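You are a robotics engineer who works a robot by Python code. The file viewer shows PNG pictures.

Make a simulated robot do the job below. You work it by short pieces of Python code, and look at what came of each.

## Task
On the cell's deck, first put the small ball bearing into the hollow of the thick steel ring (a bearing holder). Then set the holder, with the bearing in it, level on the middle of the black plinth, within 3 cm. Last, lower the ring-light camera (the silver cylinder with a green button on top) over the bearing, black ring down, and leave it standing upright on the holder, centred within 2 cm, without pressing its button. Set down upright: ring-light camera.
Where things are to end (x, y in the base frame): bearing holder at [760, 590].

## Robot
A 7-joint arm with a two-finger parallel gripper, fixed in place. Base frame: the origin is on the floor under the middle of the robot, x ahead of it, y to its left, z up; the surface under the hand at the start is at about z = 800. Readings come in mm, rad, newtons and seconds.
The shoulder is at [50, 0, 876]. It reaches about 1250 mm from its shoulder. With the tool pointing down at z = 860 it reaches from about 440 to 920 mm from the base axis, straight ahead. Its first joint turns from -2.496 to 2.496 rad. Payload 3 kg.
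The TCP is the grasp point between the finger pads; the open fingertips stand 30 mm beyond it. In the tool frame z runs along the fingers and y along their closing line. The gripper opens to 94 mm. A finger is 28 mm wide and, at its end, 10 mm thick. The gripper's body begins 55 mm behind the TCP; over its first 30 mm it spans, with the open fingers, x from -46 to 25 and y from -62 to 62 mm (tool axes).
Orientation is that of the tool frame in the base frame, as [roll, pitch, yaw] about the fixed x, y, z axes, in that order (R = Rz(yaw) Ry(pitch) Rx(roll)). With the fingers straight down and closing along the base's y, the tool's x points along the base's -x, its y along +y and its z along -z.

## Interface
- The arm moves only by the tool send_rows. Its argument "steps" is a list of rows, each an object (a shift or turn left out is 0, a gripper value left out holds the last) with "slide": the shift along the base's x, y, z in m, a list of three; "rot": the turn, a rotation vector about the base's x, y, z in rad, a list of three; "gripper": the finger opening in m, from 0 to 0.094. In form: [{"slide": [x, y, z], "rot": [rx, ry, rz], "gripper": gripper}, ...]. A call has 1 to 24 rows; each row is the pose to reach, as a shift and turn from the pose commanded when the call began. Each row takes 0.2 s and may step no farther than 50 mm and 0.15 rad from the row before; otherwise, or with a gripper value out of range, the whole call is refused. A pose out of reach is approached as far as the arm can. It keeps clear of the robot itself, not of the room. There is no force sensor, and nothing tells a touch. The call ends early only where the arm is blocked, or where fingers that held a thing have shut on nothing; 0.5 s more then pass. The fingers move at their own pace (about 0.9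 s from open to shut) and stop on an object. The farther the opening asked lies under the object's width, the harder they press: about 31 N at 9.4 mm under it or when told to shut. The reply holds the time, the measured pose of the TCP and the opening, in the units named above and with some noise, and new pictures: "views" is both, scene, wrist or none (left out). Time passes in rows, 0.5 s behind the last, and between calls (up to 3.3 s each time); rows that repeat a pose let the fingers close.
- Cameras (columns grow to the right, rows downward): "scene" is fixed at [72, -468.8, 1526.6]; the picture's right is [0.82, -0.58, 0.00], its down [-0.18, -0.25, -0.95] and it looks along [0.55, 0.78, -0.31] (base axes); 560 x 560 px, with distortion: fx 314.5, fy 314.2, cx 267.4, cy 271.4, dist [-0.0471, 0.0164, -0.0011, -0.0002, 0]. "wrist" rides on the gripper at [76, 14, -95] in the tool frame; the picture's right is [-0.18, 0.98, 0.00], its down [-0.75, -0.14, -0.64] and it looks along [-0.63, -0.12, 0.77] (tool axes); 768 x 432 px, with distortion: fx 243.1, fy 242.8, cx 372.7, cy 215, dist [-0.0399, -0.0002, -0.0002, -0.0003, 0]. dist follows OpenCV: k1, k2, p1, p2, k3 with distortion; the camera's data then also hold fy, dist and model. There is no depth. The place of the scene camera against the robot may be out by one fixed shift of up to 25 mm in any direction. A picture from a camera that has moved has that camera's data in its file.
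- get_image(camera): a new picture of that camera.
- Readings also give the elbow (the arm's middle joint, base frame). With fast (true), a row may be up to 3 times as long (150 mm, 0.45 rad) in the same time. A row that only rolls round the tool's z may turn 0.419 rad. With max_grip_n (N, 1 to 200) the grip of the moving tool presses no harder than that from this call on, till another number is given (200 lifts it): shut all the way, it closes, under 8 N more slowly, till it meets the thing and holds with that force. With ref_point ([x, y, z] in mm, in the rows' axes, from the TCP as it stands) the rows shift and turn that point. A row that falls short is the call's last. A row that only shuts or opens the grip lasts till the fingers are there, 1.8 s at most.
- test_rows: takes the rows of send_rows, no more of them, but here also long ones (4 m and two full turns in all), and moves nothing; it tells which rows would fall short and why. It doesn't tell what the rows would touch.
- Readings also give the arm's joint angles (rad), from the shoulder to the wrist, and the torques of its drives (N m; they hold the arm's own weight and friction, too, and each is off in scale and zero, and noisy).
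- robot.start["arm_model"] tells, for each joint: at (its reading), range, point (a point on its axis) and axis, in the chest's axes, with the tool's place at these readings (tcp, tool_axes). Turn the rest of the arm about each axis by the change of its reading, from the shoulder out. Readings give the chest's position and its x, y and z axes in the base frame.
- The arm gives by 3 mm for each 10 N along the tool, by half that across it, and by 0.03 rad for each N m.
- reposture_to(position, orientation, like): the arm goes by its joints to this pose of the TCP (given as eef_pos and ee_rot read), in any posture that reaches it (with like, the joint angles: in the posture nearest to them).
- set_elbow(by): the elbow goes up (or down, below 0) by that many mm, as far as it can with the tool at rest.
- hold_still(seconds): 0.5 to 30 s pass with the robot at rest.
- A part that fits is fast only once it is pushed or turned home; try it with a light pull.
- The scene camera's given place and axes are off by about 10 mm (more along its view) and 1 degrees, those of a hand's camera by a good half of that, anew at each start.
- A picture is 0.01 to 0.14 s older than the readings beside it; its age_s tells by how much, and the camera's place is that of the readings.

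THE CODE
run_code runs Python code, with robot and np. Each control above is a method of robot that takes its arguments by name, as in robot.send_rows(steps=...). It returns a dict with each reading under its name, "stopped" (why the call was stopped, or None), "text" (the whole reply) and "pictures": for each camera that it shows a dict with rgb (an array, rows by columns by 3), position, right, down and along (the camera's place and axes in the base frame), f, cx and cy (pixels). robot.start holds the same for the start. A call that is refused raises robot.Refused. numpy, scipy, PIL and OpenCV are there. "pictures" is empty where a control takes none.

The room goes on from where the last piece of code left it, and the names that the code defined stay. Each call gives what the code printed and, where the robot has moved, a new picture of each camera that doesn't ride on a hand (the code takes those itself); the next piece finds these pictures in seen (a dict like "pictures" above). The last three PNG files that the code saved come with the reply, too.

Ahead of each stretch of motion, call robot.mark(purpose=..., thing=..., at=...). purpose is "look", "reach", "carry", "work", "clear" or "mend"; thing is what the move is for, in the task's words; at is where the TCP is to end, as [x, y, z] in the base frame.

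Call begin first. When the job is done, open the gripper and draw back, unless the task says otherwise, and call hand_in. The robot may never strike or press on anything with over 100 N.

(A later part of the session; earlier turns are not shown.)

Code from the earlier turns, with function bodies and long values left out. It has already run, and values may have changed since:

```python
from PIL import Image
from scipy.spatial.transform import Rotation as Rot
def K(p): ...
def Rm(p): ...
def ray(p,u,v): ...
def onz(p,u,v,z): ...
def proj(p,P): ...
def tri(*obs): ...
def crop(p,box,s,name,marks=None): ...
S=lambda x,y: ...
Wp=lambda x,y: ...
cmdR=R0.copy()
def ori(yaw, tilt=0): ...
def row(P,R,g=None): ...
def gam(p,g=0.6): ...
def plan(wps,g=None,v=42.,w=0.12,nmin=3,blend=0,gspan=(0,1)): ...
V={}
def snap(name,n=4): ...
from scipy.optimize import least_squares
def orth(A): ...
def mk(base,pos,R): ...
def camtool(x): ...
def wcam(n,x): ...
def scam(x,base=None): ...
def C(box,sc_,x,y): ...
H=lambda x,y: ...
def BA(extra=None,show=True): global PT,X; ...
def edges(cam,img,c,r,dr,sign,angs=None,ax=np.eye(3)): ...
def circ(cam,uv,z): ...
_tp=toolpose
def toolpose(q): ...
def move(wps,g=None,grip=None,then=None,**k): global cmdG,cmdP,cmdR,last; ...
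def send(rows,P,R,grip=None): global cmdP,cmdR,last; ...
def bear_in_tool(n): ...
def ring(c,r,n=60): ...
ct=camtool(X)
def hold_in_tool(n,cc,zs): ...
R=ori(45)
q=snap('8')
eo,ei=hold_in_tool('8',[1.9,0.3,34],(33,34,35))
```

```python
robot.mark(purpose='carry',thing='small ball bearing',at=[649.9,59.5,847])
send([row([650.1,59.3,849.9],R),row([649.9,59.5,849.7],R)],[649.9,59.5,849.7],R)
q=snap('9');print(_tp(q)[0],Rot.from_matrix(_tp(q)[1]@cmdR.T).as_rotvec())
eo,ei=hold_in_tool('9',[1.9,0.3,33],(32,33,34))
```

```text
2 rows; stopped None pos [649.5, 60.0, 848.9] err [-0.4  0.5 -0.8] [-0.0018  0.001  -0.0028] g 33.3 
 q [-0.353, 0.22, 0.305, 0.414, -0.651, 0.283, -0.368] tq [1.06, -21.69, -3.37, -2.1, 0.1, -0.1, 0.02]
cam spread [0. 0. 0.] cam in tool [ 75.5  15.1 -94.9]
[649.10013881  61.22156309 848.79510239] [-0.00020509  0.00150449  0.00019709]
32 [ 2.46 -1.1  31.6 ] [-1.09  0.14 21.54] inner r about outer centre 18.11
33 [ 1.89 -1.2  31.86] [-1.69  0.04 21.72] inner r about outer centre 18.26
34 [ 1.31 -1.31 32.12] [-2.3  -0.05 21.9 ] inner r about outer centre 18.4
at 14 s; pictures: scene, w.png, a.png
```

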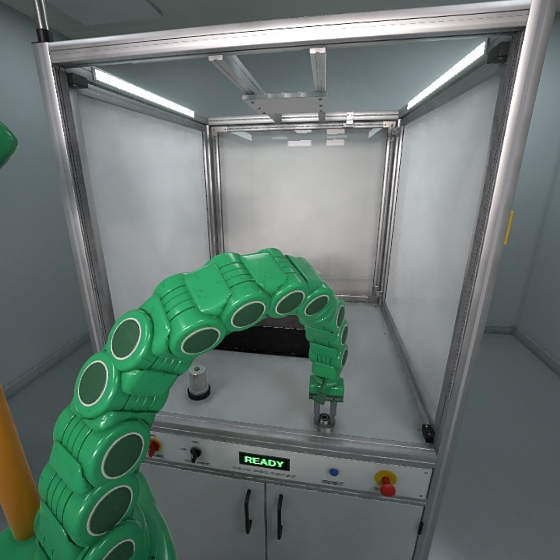

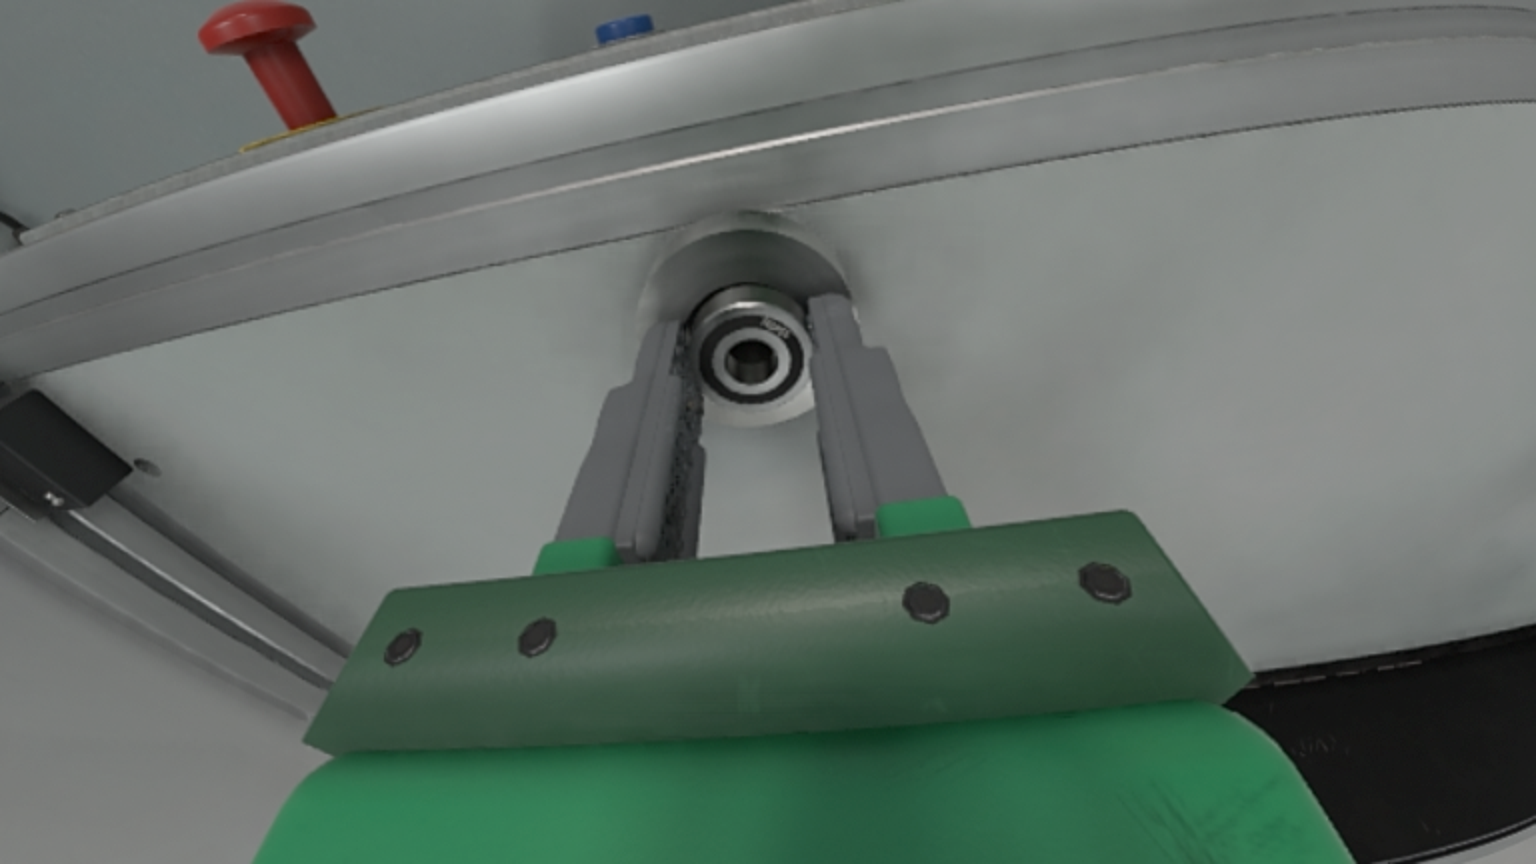

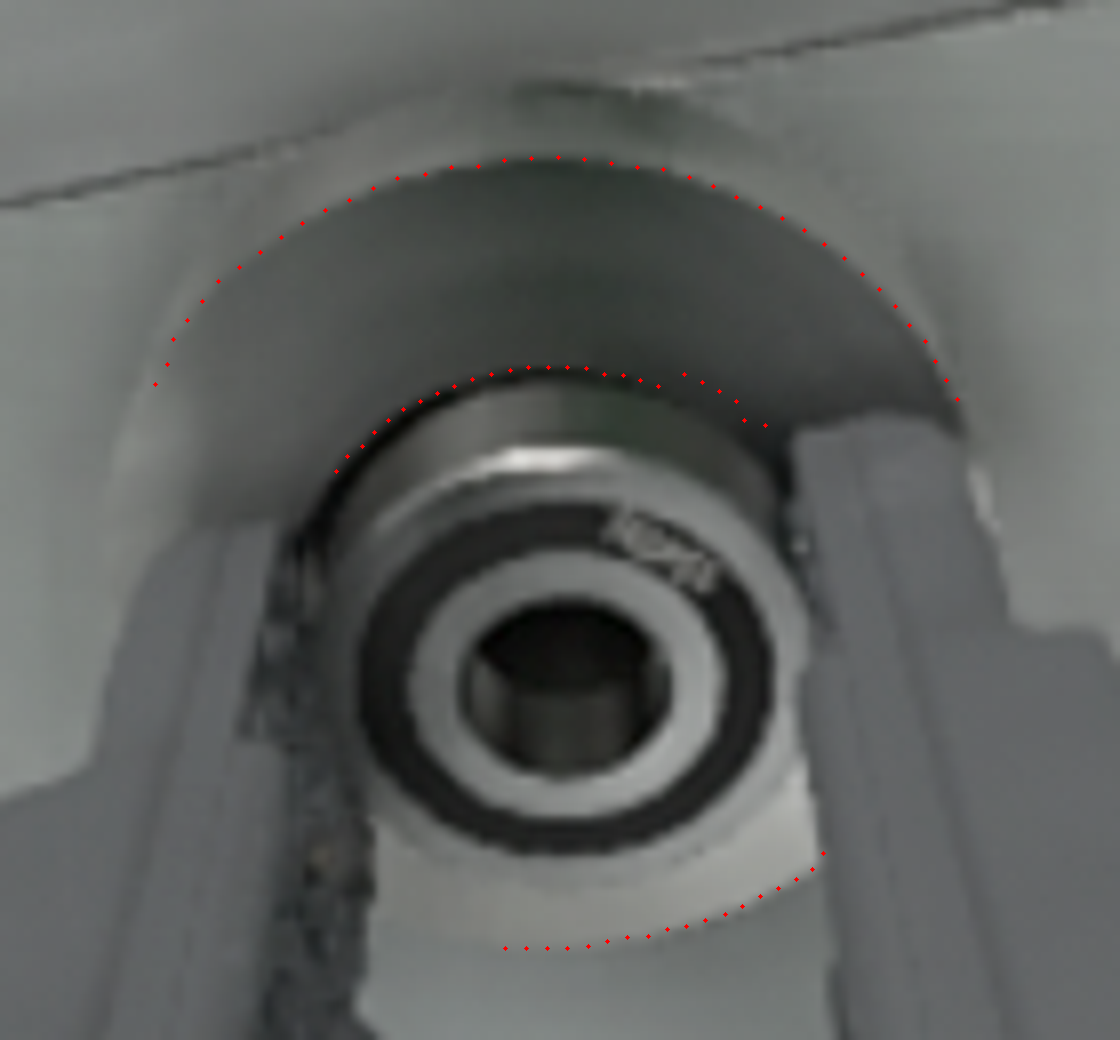

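```python
robot.mark(purpose='carry',thing='small ball bearing',at=[650.9,58.8,847])
send([row([650.6,59.0,849.7],R),row([650.9,58.8,849.5],R),row([650.9,58.8,849.0],R)],[650.9,58.8,849.0],R)
q=snap('10');print(_tp(q)[0],Rot.from_matrix(_tp(q)[1]@cmdR.T).as_rotvec())
eo,ei=hold_in_tool('10',[1.9,0.,33],(32,33,34))
```

```text
3 rows; stopped None pos [651.2, 59.4, 848.3] err [ 0.3  0.6 -0.7] [-0.0018  0.001  -0.0028] g 33.3 
 q [-0.351, 0.22, 0.305, 0.412, -0.651, 0.283, -0.372] tq [0.43, -19.79, -2.67, -0.43, 0.23, 0.01, 0.03]
cam spread [0. 0. 0.] cam in tool [ 77.3  15.  -95.3]
[649.74452228  59.25565865 848.66173626] [-0.00050738  0.00025288 -0.00038558]
32 [ 2.38  0.18 31.59] [ 2.6   0.27 17.8 ] inner r about outer centre 18.0
33 [ 1.8   0.08 31.85] [ 2.02  0.18 17.94] inner r about outer centre 18.14
34 [ 1.22 -0.01 32.11] [ 1.44  0.08 18.09] inner r about outer centre 18.29
at 15 s; pictures: scene, w.png, a.png
```

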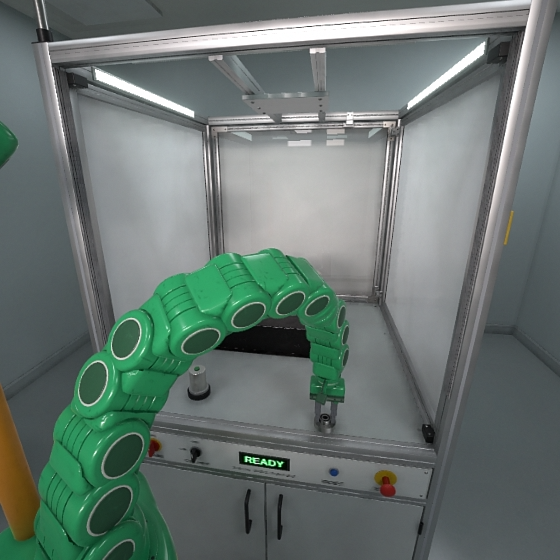

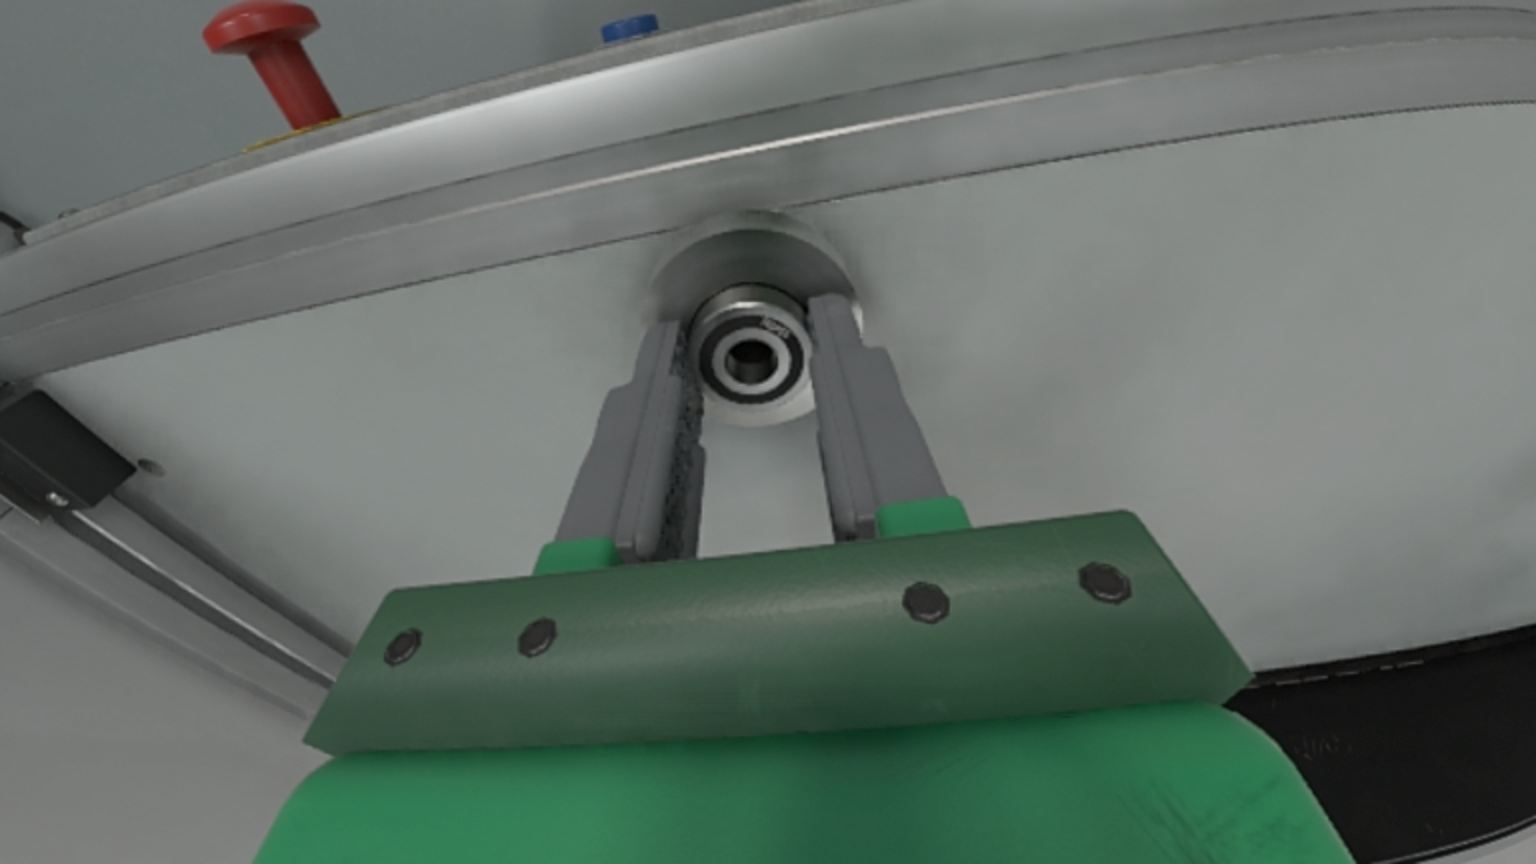

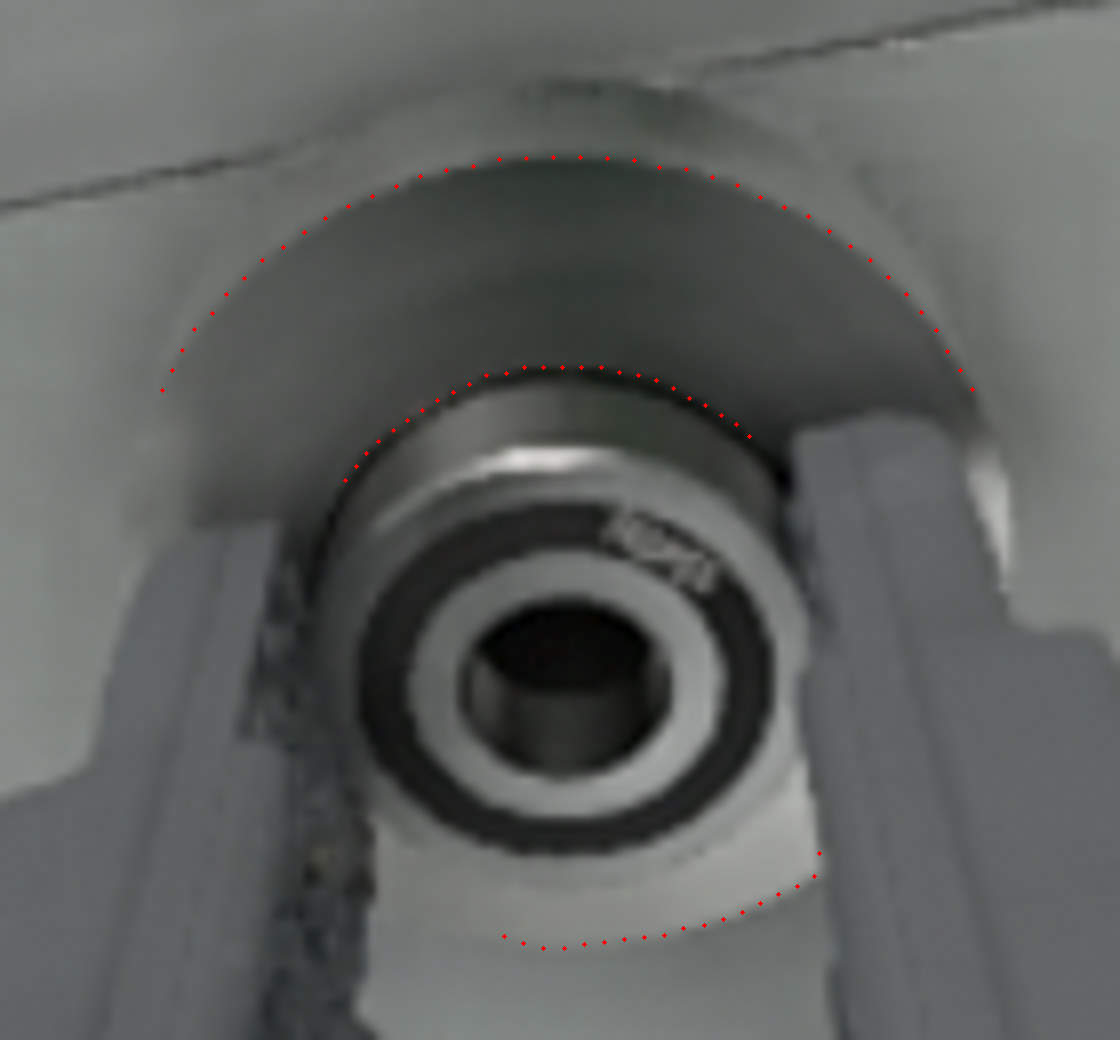

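```python
robot.mark(purpose='carry',thing='small ball bearing',at=[650.9,58.8,846.8])
send([row([650.9,58.8,848.4],R),row([650.9,58.8,847.6],R),row([650.9,58.8,846.8],R)],[650.9,58.8,846.8],R)
q=snap('11');print(_tp(q)[0],Rot.from_matrix(_tp(q)[1]@cmdR.T).as_rotvec())
eo,ei=hold_in_tool('11',[1.9,0.,32],(30,31,32,33));print(bear_in_tool('11'))
crop(gam(q['scene'],.7),(295,385,355,445),16,'c.png')
```

```text
3 rows; stopped None pos [651.5, 59.8, 847.9] err [0.6 1.  1.1] [ 0.0011  0.0011 -0.0008] g 33.3 
 q [-0.353, 0.22, 0.309, 0.412, -0.651, 0.283, -0.375] tq [0.95, -11.52, -2.97, 1.53, -0.03, -0.01, 0.18]
cam spread [0. 0. 0.] cam in tool [ 77.1  15.2 -95.6]
[649.9473695   59.90705846 848.4911974 ] [0.00173206 0.00132724 0.00178851]
30 [ 3.7   0.29 31.13] [ 3.73  0.32 17.62] inner r about outer centre 17.64
31 [ 3.13  0.19 31.39] [ 3.15  0.22 17.77] inner r about outer centre 17.79
32 [ 2.55  0.1  31.65] [ 2.58  0.12 17.92] inner r about outer centre 17.94
33 [ 1.97  0.   31.91] [ 2.    0.03 18.06] inner r about outer centre 18.08
{21: [array([ 2.4 ,  0.19, 14.21]), array([ 2.4 ,  0.15, 10.51])], 22: [array([ 1.76,  0.08, 14.34]), array([ 1.77,  0.05, 10.6 ])], 23: [array([ 1.13, -0.02, 14.47]), array([ 1.14, -0.06, 10.7 ])]}
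at 16 s; pictures: scene, w.png, a.png, c.png
```

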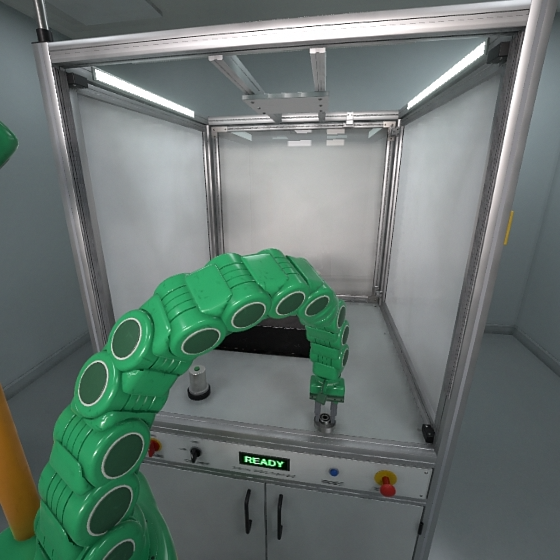

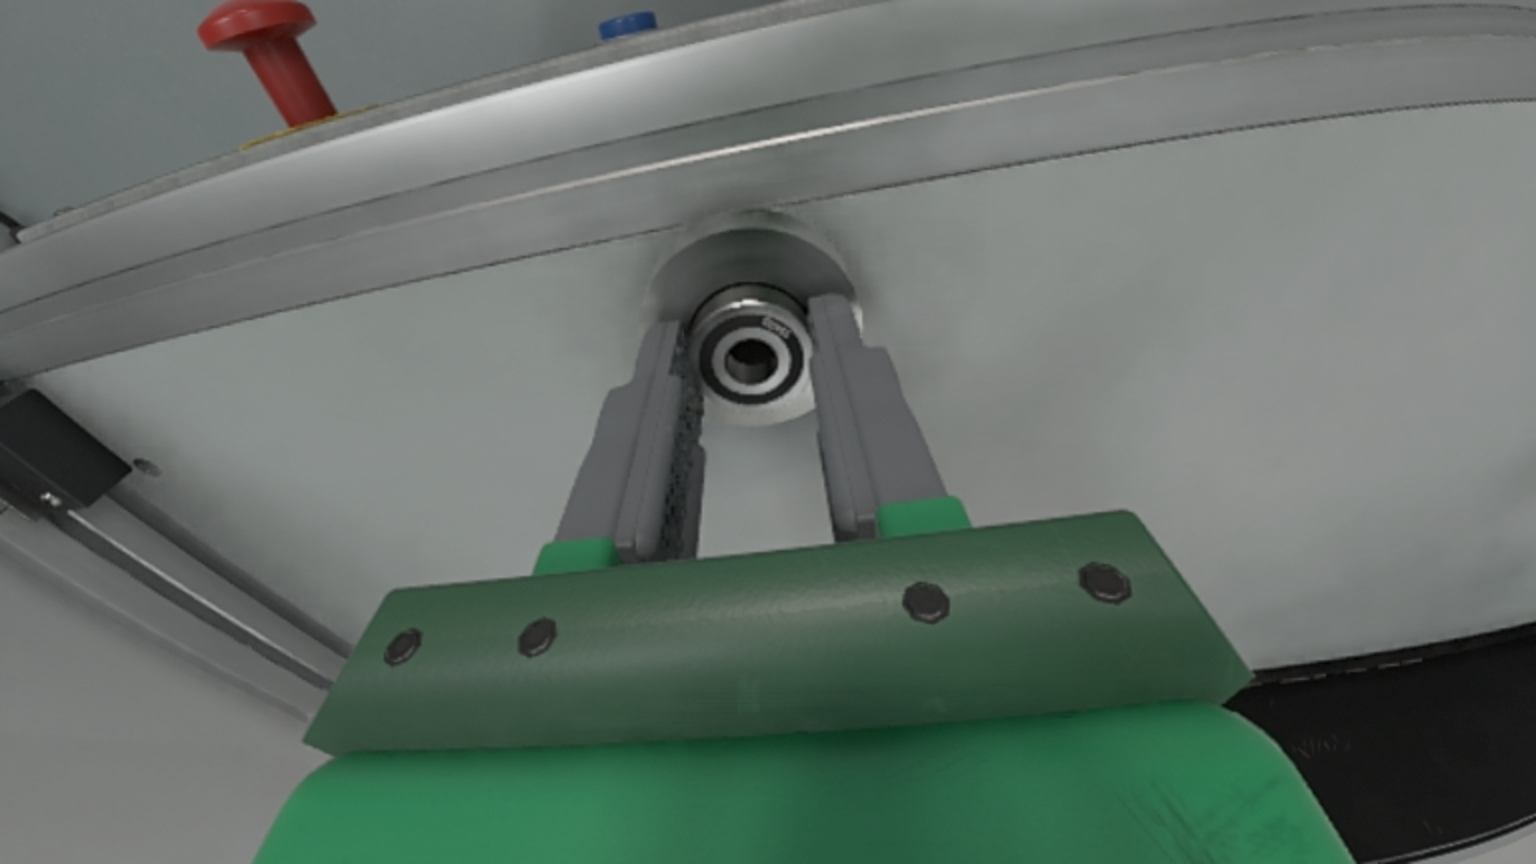

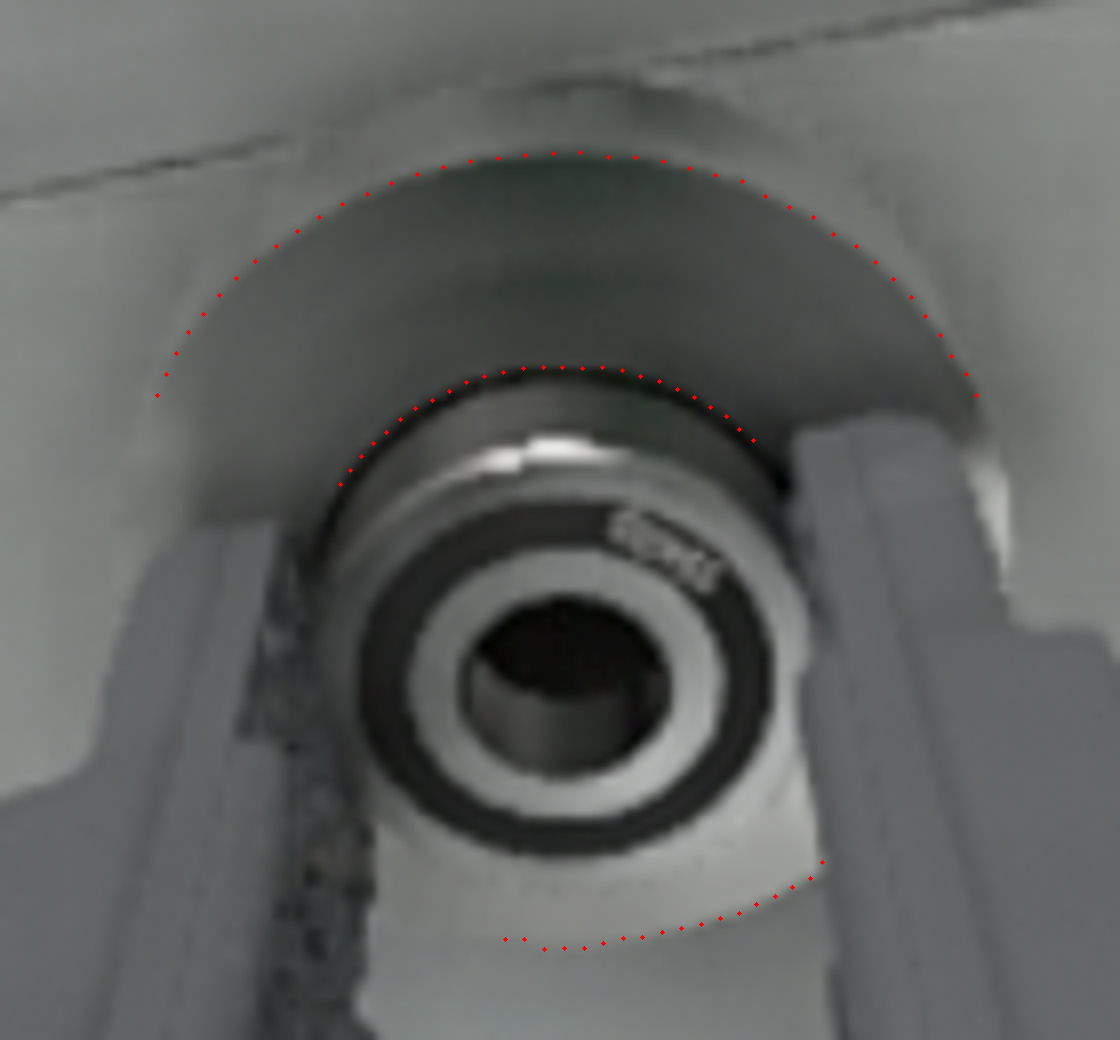

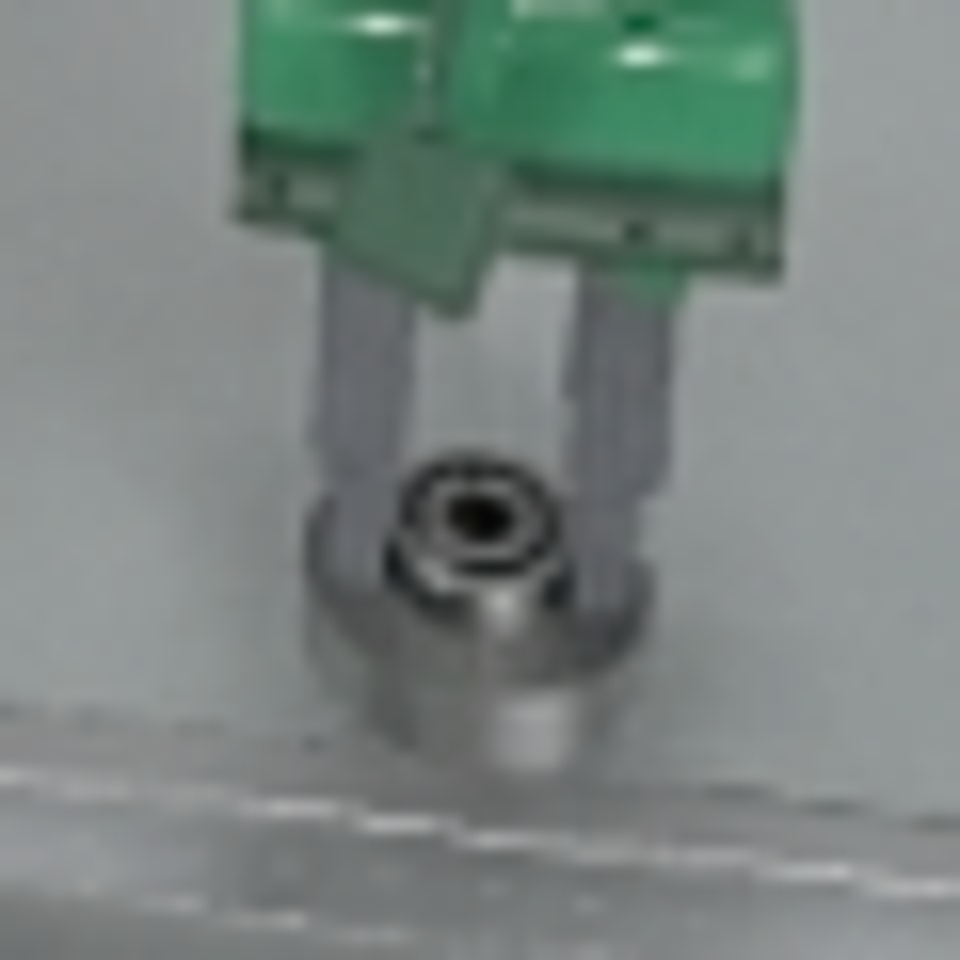

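```python
def bear3d(n,c0_=(1.73,.08,22)):
    e=[edges(ct,V[n]['rgb'],c0_,r,1.5,sg,np.arange(0,360,3)) for r,sg in((14.3,1),(10.6,-1))]
    def res(a):
        nrm=np.array([a[3],a[4],1]);nrm/=np.linalg.norm(nrm);out=[]
        for ee,r in zip(rays,(14.25,10.53)):
            t=((a[:3]-ct['position'])@nrm)/(ee@nrm);P=ct['position']+ee*t[:,None]
            out+=list(np.linalg.norm(P-a[:3],axis=1)-r)
        return out
    rays=[np.array([ray(ct,*uv)[1] for uv in ee]) for ee in e]
    o=least_squares(res,[*c0_,0,0],loss='soft_l1',f_scale=.1)
    return o.x[:3].round(2),np.degrees(o.x[3:]).round(2)
for n in ('3','4','5','6','7','8','9','10','11'):print(n,bear3d(n))
ims=[np.array(Image.fromarray(gam(V[n],.6)['rgb']).crop((335,130,415,215)).resize((720,765),Image.BICUBIC)) for n in('10','11')]
Image.fromarray(np.hstack(ims)).save('a.png')
```

```text
3 (array([ 1.78,  0.04, 22.11]), array([-0.29,  0.23]))
4 (array([ 1.6 ,  0.06, 22.2 ]), array([-0.29, -0.15]))
5 (array([ 1.55,  0.06, 22.29]), array([-0.35, -0.13]))
6 (array([ 1.6 ,  0.07, 22.2 ]), array([-0.31, -0.15]))
7 (array([ 1.63,  0.06, 22.16]), array([-0.29, -0.09]))
8 (array([ 1.6 ,  0.06, 22.2 ]), array([-0.34, -0.1 ]))
9 (array([ 1.63,  0.06, 22.16]), array([-0.31, -0.12]))
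10 (array([ 1.56,  0.06, 22.26]), array([-0.36, -0.21]))
11 (array([ 1.76,  0.06, 22.04]), array([-1.21, -0.27]))
at 16 s; pictures: a.png
```

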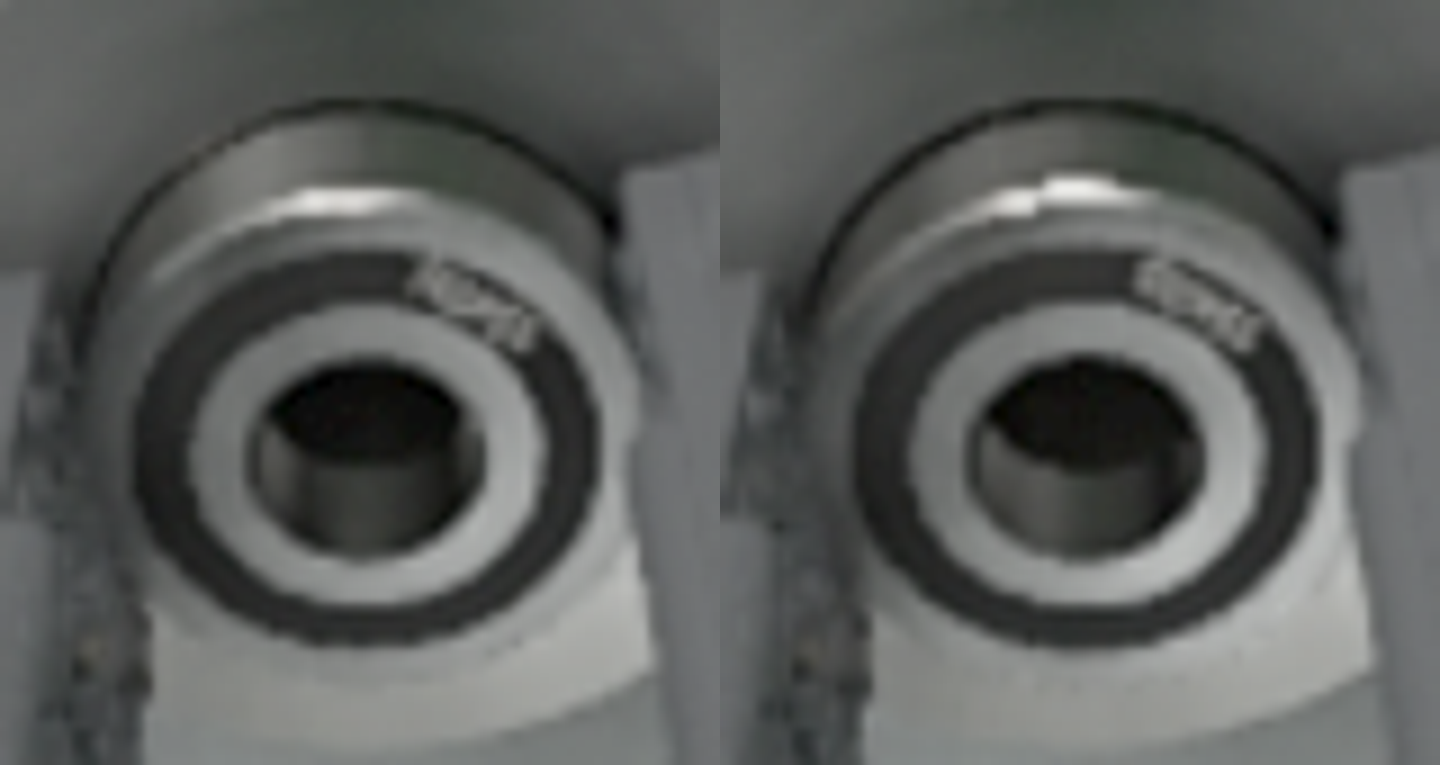

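```python
robot.mark(purpose='carry',thing='small ball bearing',at=[650.3,58.2,846.6])
send([row(P,R) for P in ([650.5,58.4,848.0],[650.2,58.1,848.6],[650.1,58.0,848.4],[650.2,58.1,847.6],[650.3,58.2,846.6])],[650.3,58.2,846.6],R)
q=snap('12');print(_tp(q)[0],Rot.from_matrix(_tp(q)[1]@cmdR.T).as_rotvec())
eo,ei=hold_in_tool('12',[1.9,0.,31.5],(30,31,32,33));print(bear3d('12'))
crop(gam(q['scene'],.7),(295,385,355,445),16,'c.png')
```

```text
5 rows; stopped None pos [651.6, 58.6, 848.0] err [1.3 0.4 1.4] [-0.0004 -0.0004 -0.0008] g 33.5 
 q [-0.351, 0.222, 0.305, 0.412, -0.651, 0.281, -0.372] tq [0.36, -14.87, -2.75, 0.45, 0.12, -1.04, 0.12]
cam spread [0. 0. 0.] cam in tool [ 76.   16.5 -94.9]
[650.11210274  60.01412013 847.90971168] [-0.0023098  -0.00172429  0.00007902]
30 [ 2.81  0.44 31.27] [ 3.32  0.5  17.42] inner r about outer centre 17.87
31 [ 2.23  0.35 31.53] [ 2.75  0.41 17.56] inner r about outer centre 18.02
32 [ 1.65  0.25 31.79] [ 2.17  0.31 17.71] inner r about outer centre 18.17
33 [ 1.06  0.16 32.05] [ 1.59  0.22 17.85] inner r about outer centre 18.32
(array([ 1.94,  0.1 , 21.95]), array([-3.29, -0.62]))
at 17 s; pictures: scene, w.png, a.png, c.png
```

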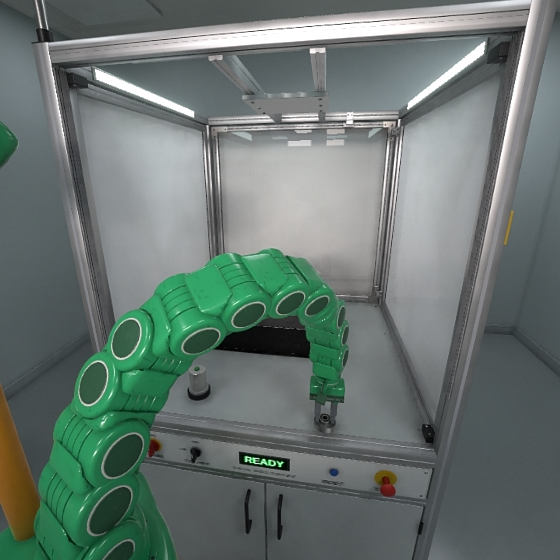

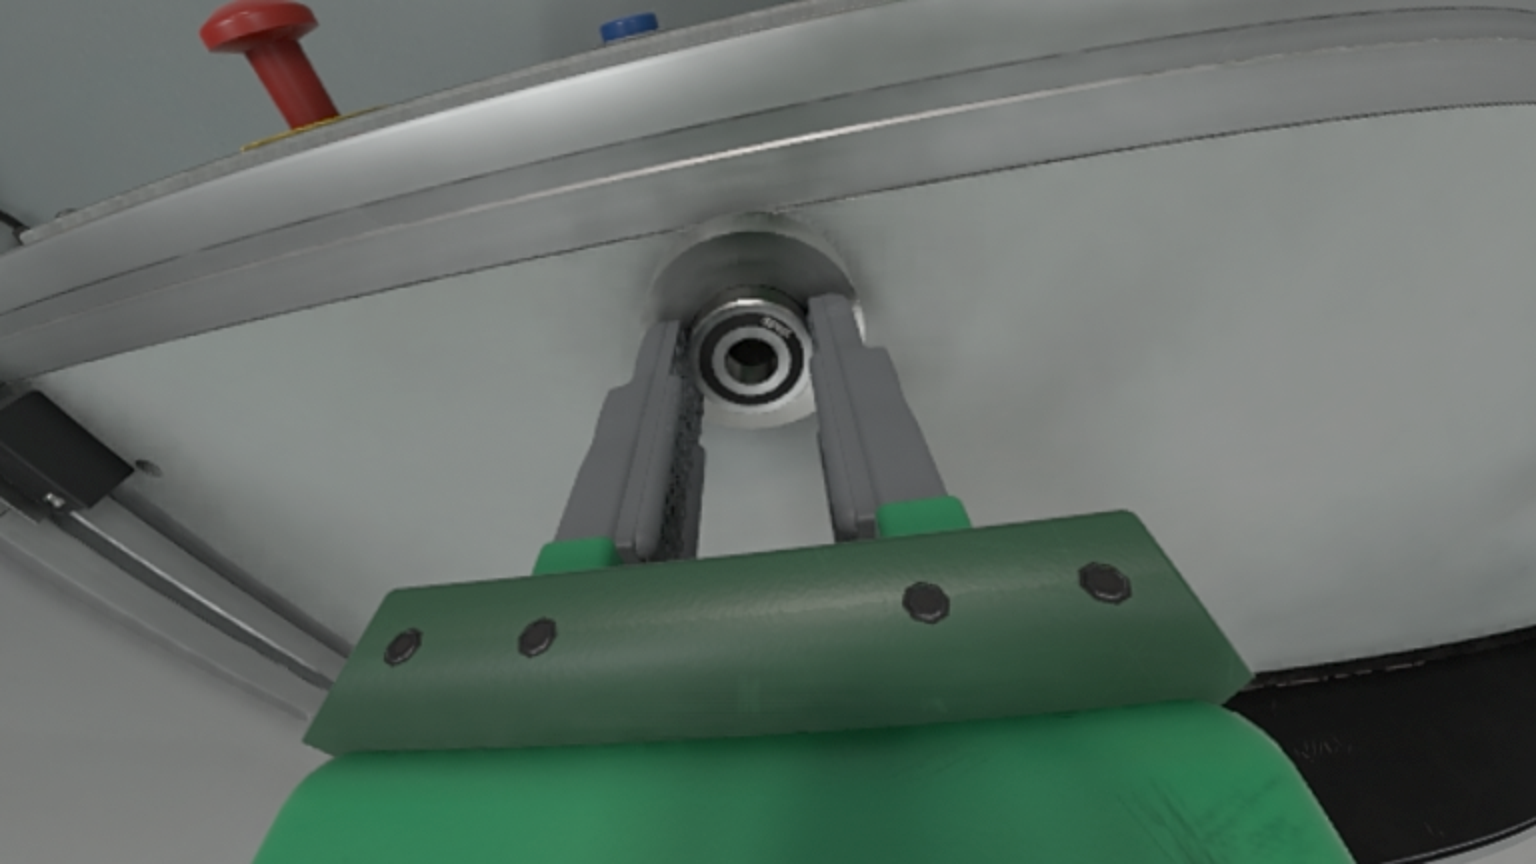

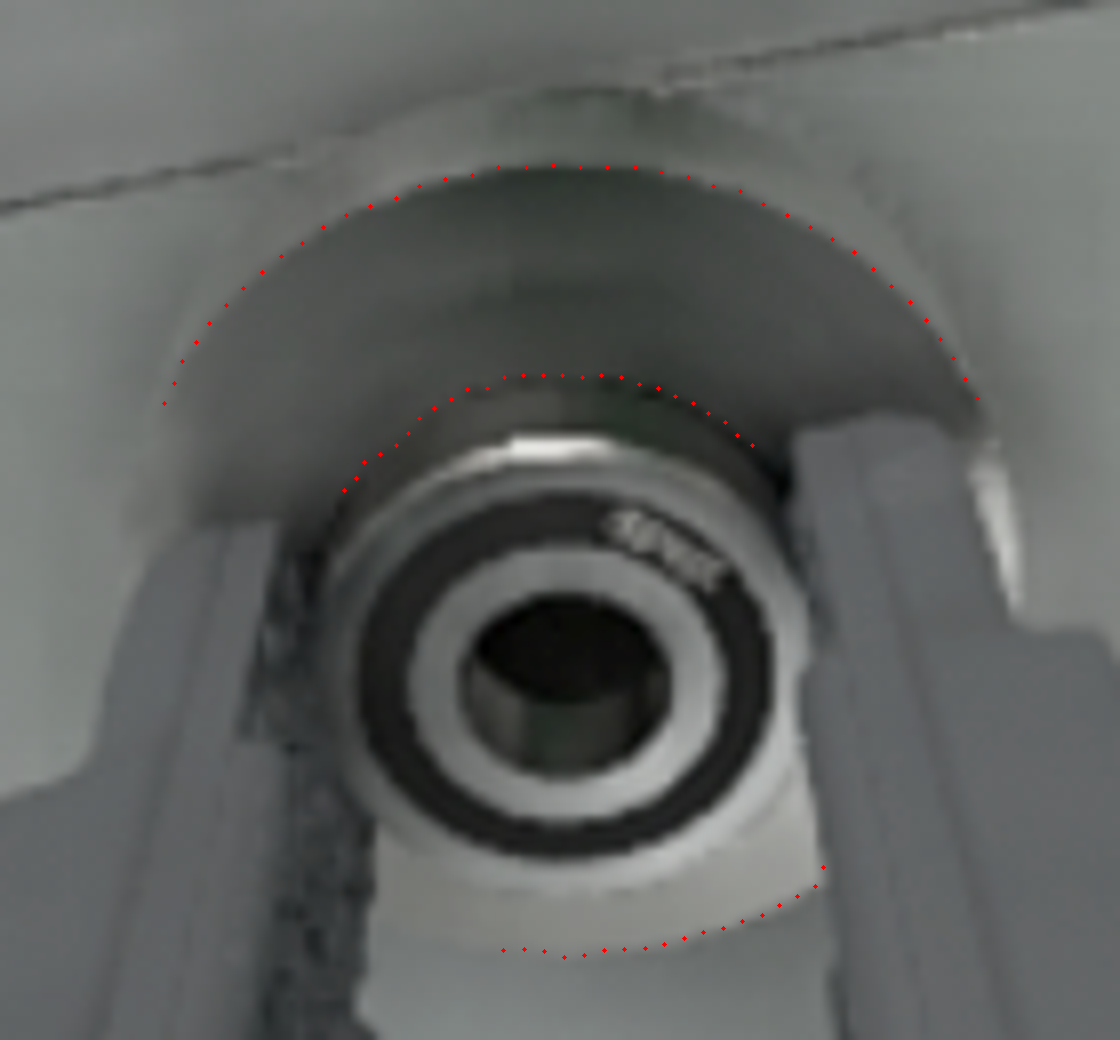

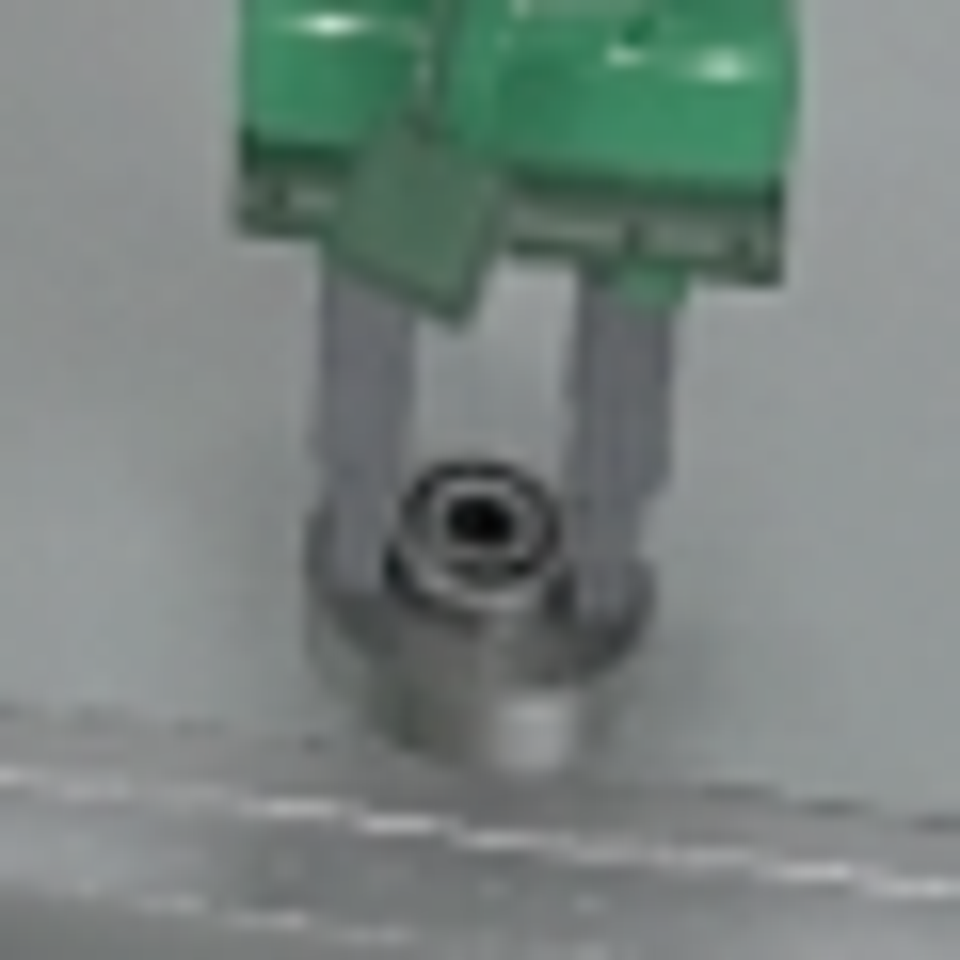

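```python
robot.mark(purpose='mend',thing='small ball bearing',at=[649.3,57.4,846.5])
send([row(P,R) for P in ([650.0,57.9,848.2],[649.5,57.5,848.8],[649.1,57.2,848.6],[649.1,57.2,847.9],[649.1,57.2,847.2],[649.2,57.3,846.5])],[649.2,57.3,846.5],R)
q=snap('13');print(_tp(q)[0],Rot.from_matrix(_tp(q)[1]@cmdR.T).as_rotvec())
eo,ei=hold_in_tool('13',[1.5,0.,31.5],(30,31,32,33));print(bear3d('13'))
crop(gam(q['scene'],.7),(295,385,355,445),16,'c.png')
```

```text
6 rows; stopped None pos [650.4, 57.7, 847.6] err [1.2 0.4 1.1] [-0.0018 -0.0018 -0.0018] g 33.3 
 q [-0.347, 0.22, 0.304, 0.414, -0.653, 0.281, -0.372] tq [0.96, -16.47, -2.96, -1.17, 0.0, -0.19, 0.07]
cam spread [0. 0. 0.] cam in tool [ 77.5  15.7 -95.4]
[648.12424952  57.7867127  847.98375853] [-0.00175383 -0.00094151  0.000389  ]
30 [ 2.61  0.42 31.38] [ 3.74  0.65 16.97] inner r about outer centre 17.93
31 [ 2.03  0.32 31.64] [ 3.17  0.55 17.12] inner r about outer centre 18.08
32 [ 1.44  0.23 31.91] [ 2.59  0.46 17.26] inner r about outer centre 18.23
33 [ 0.86  0.13 32.17] [ 2.02  0.37 17.4 ] inner r about outer centre 18.38
(array([ 1.94,  0.1 , 21.99]), array([-3.81, -0.75]))
at 18 s; pictures: scene, w.png, a.png, c.png
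```

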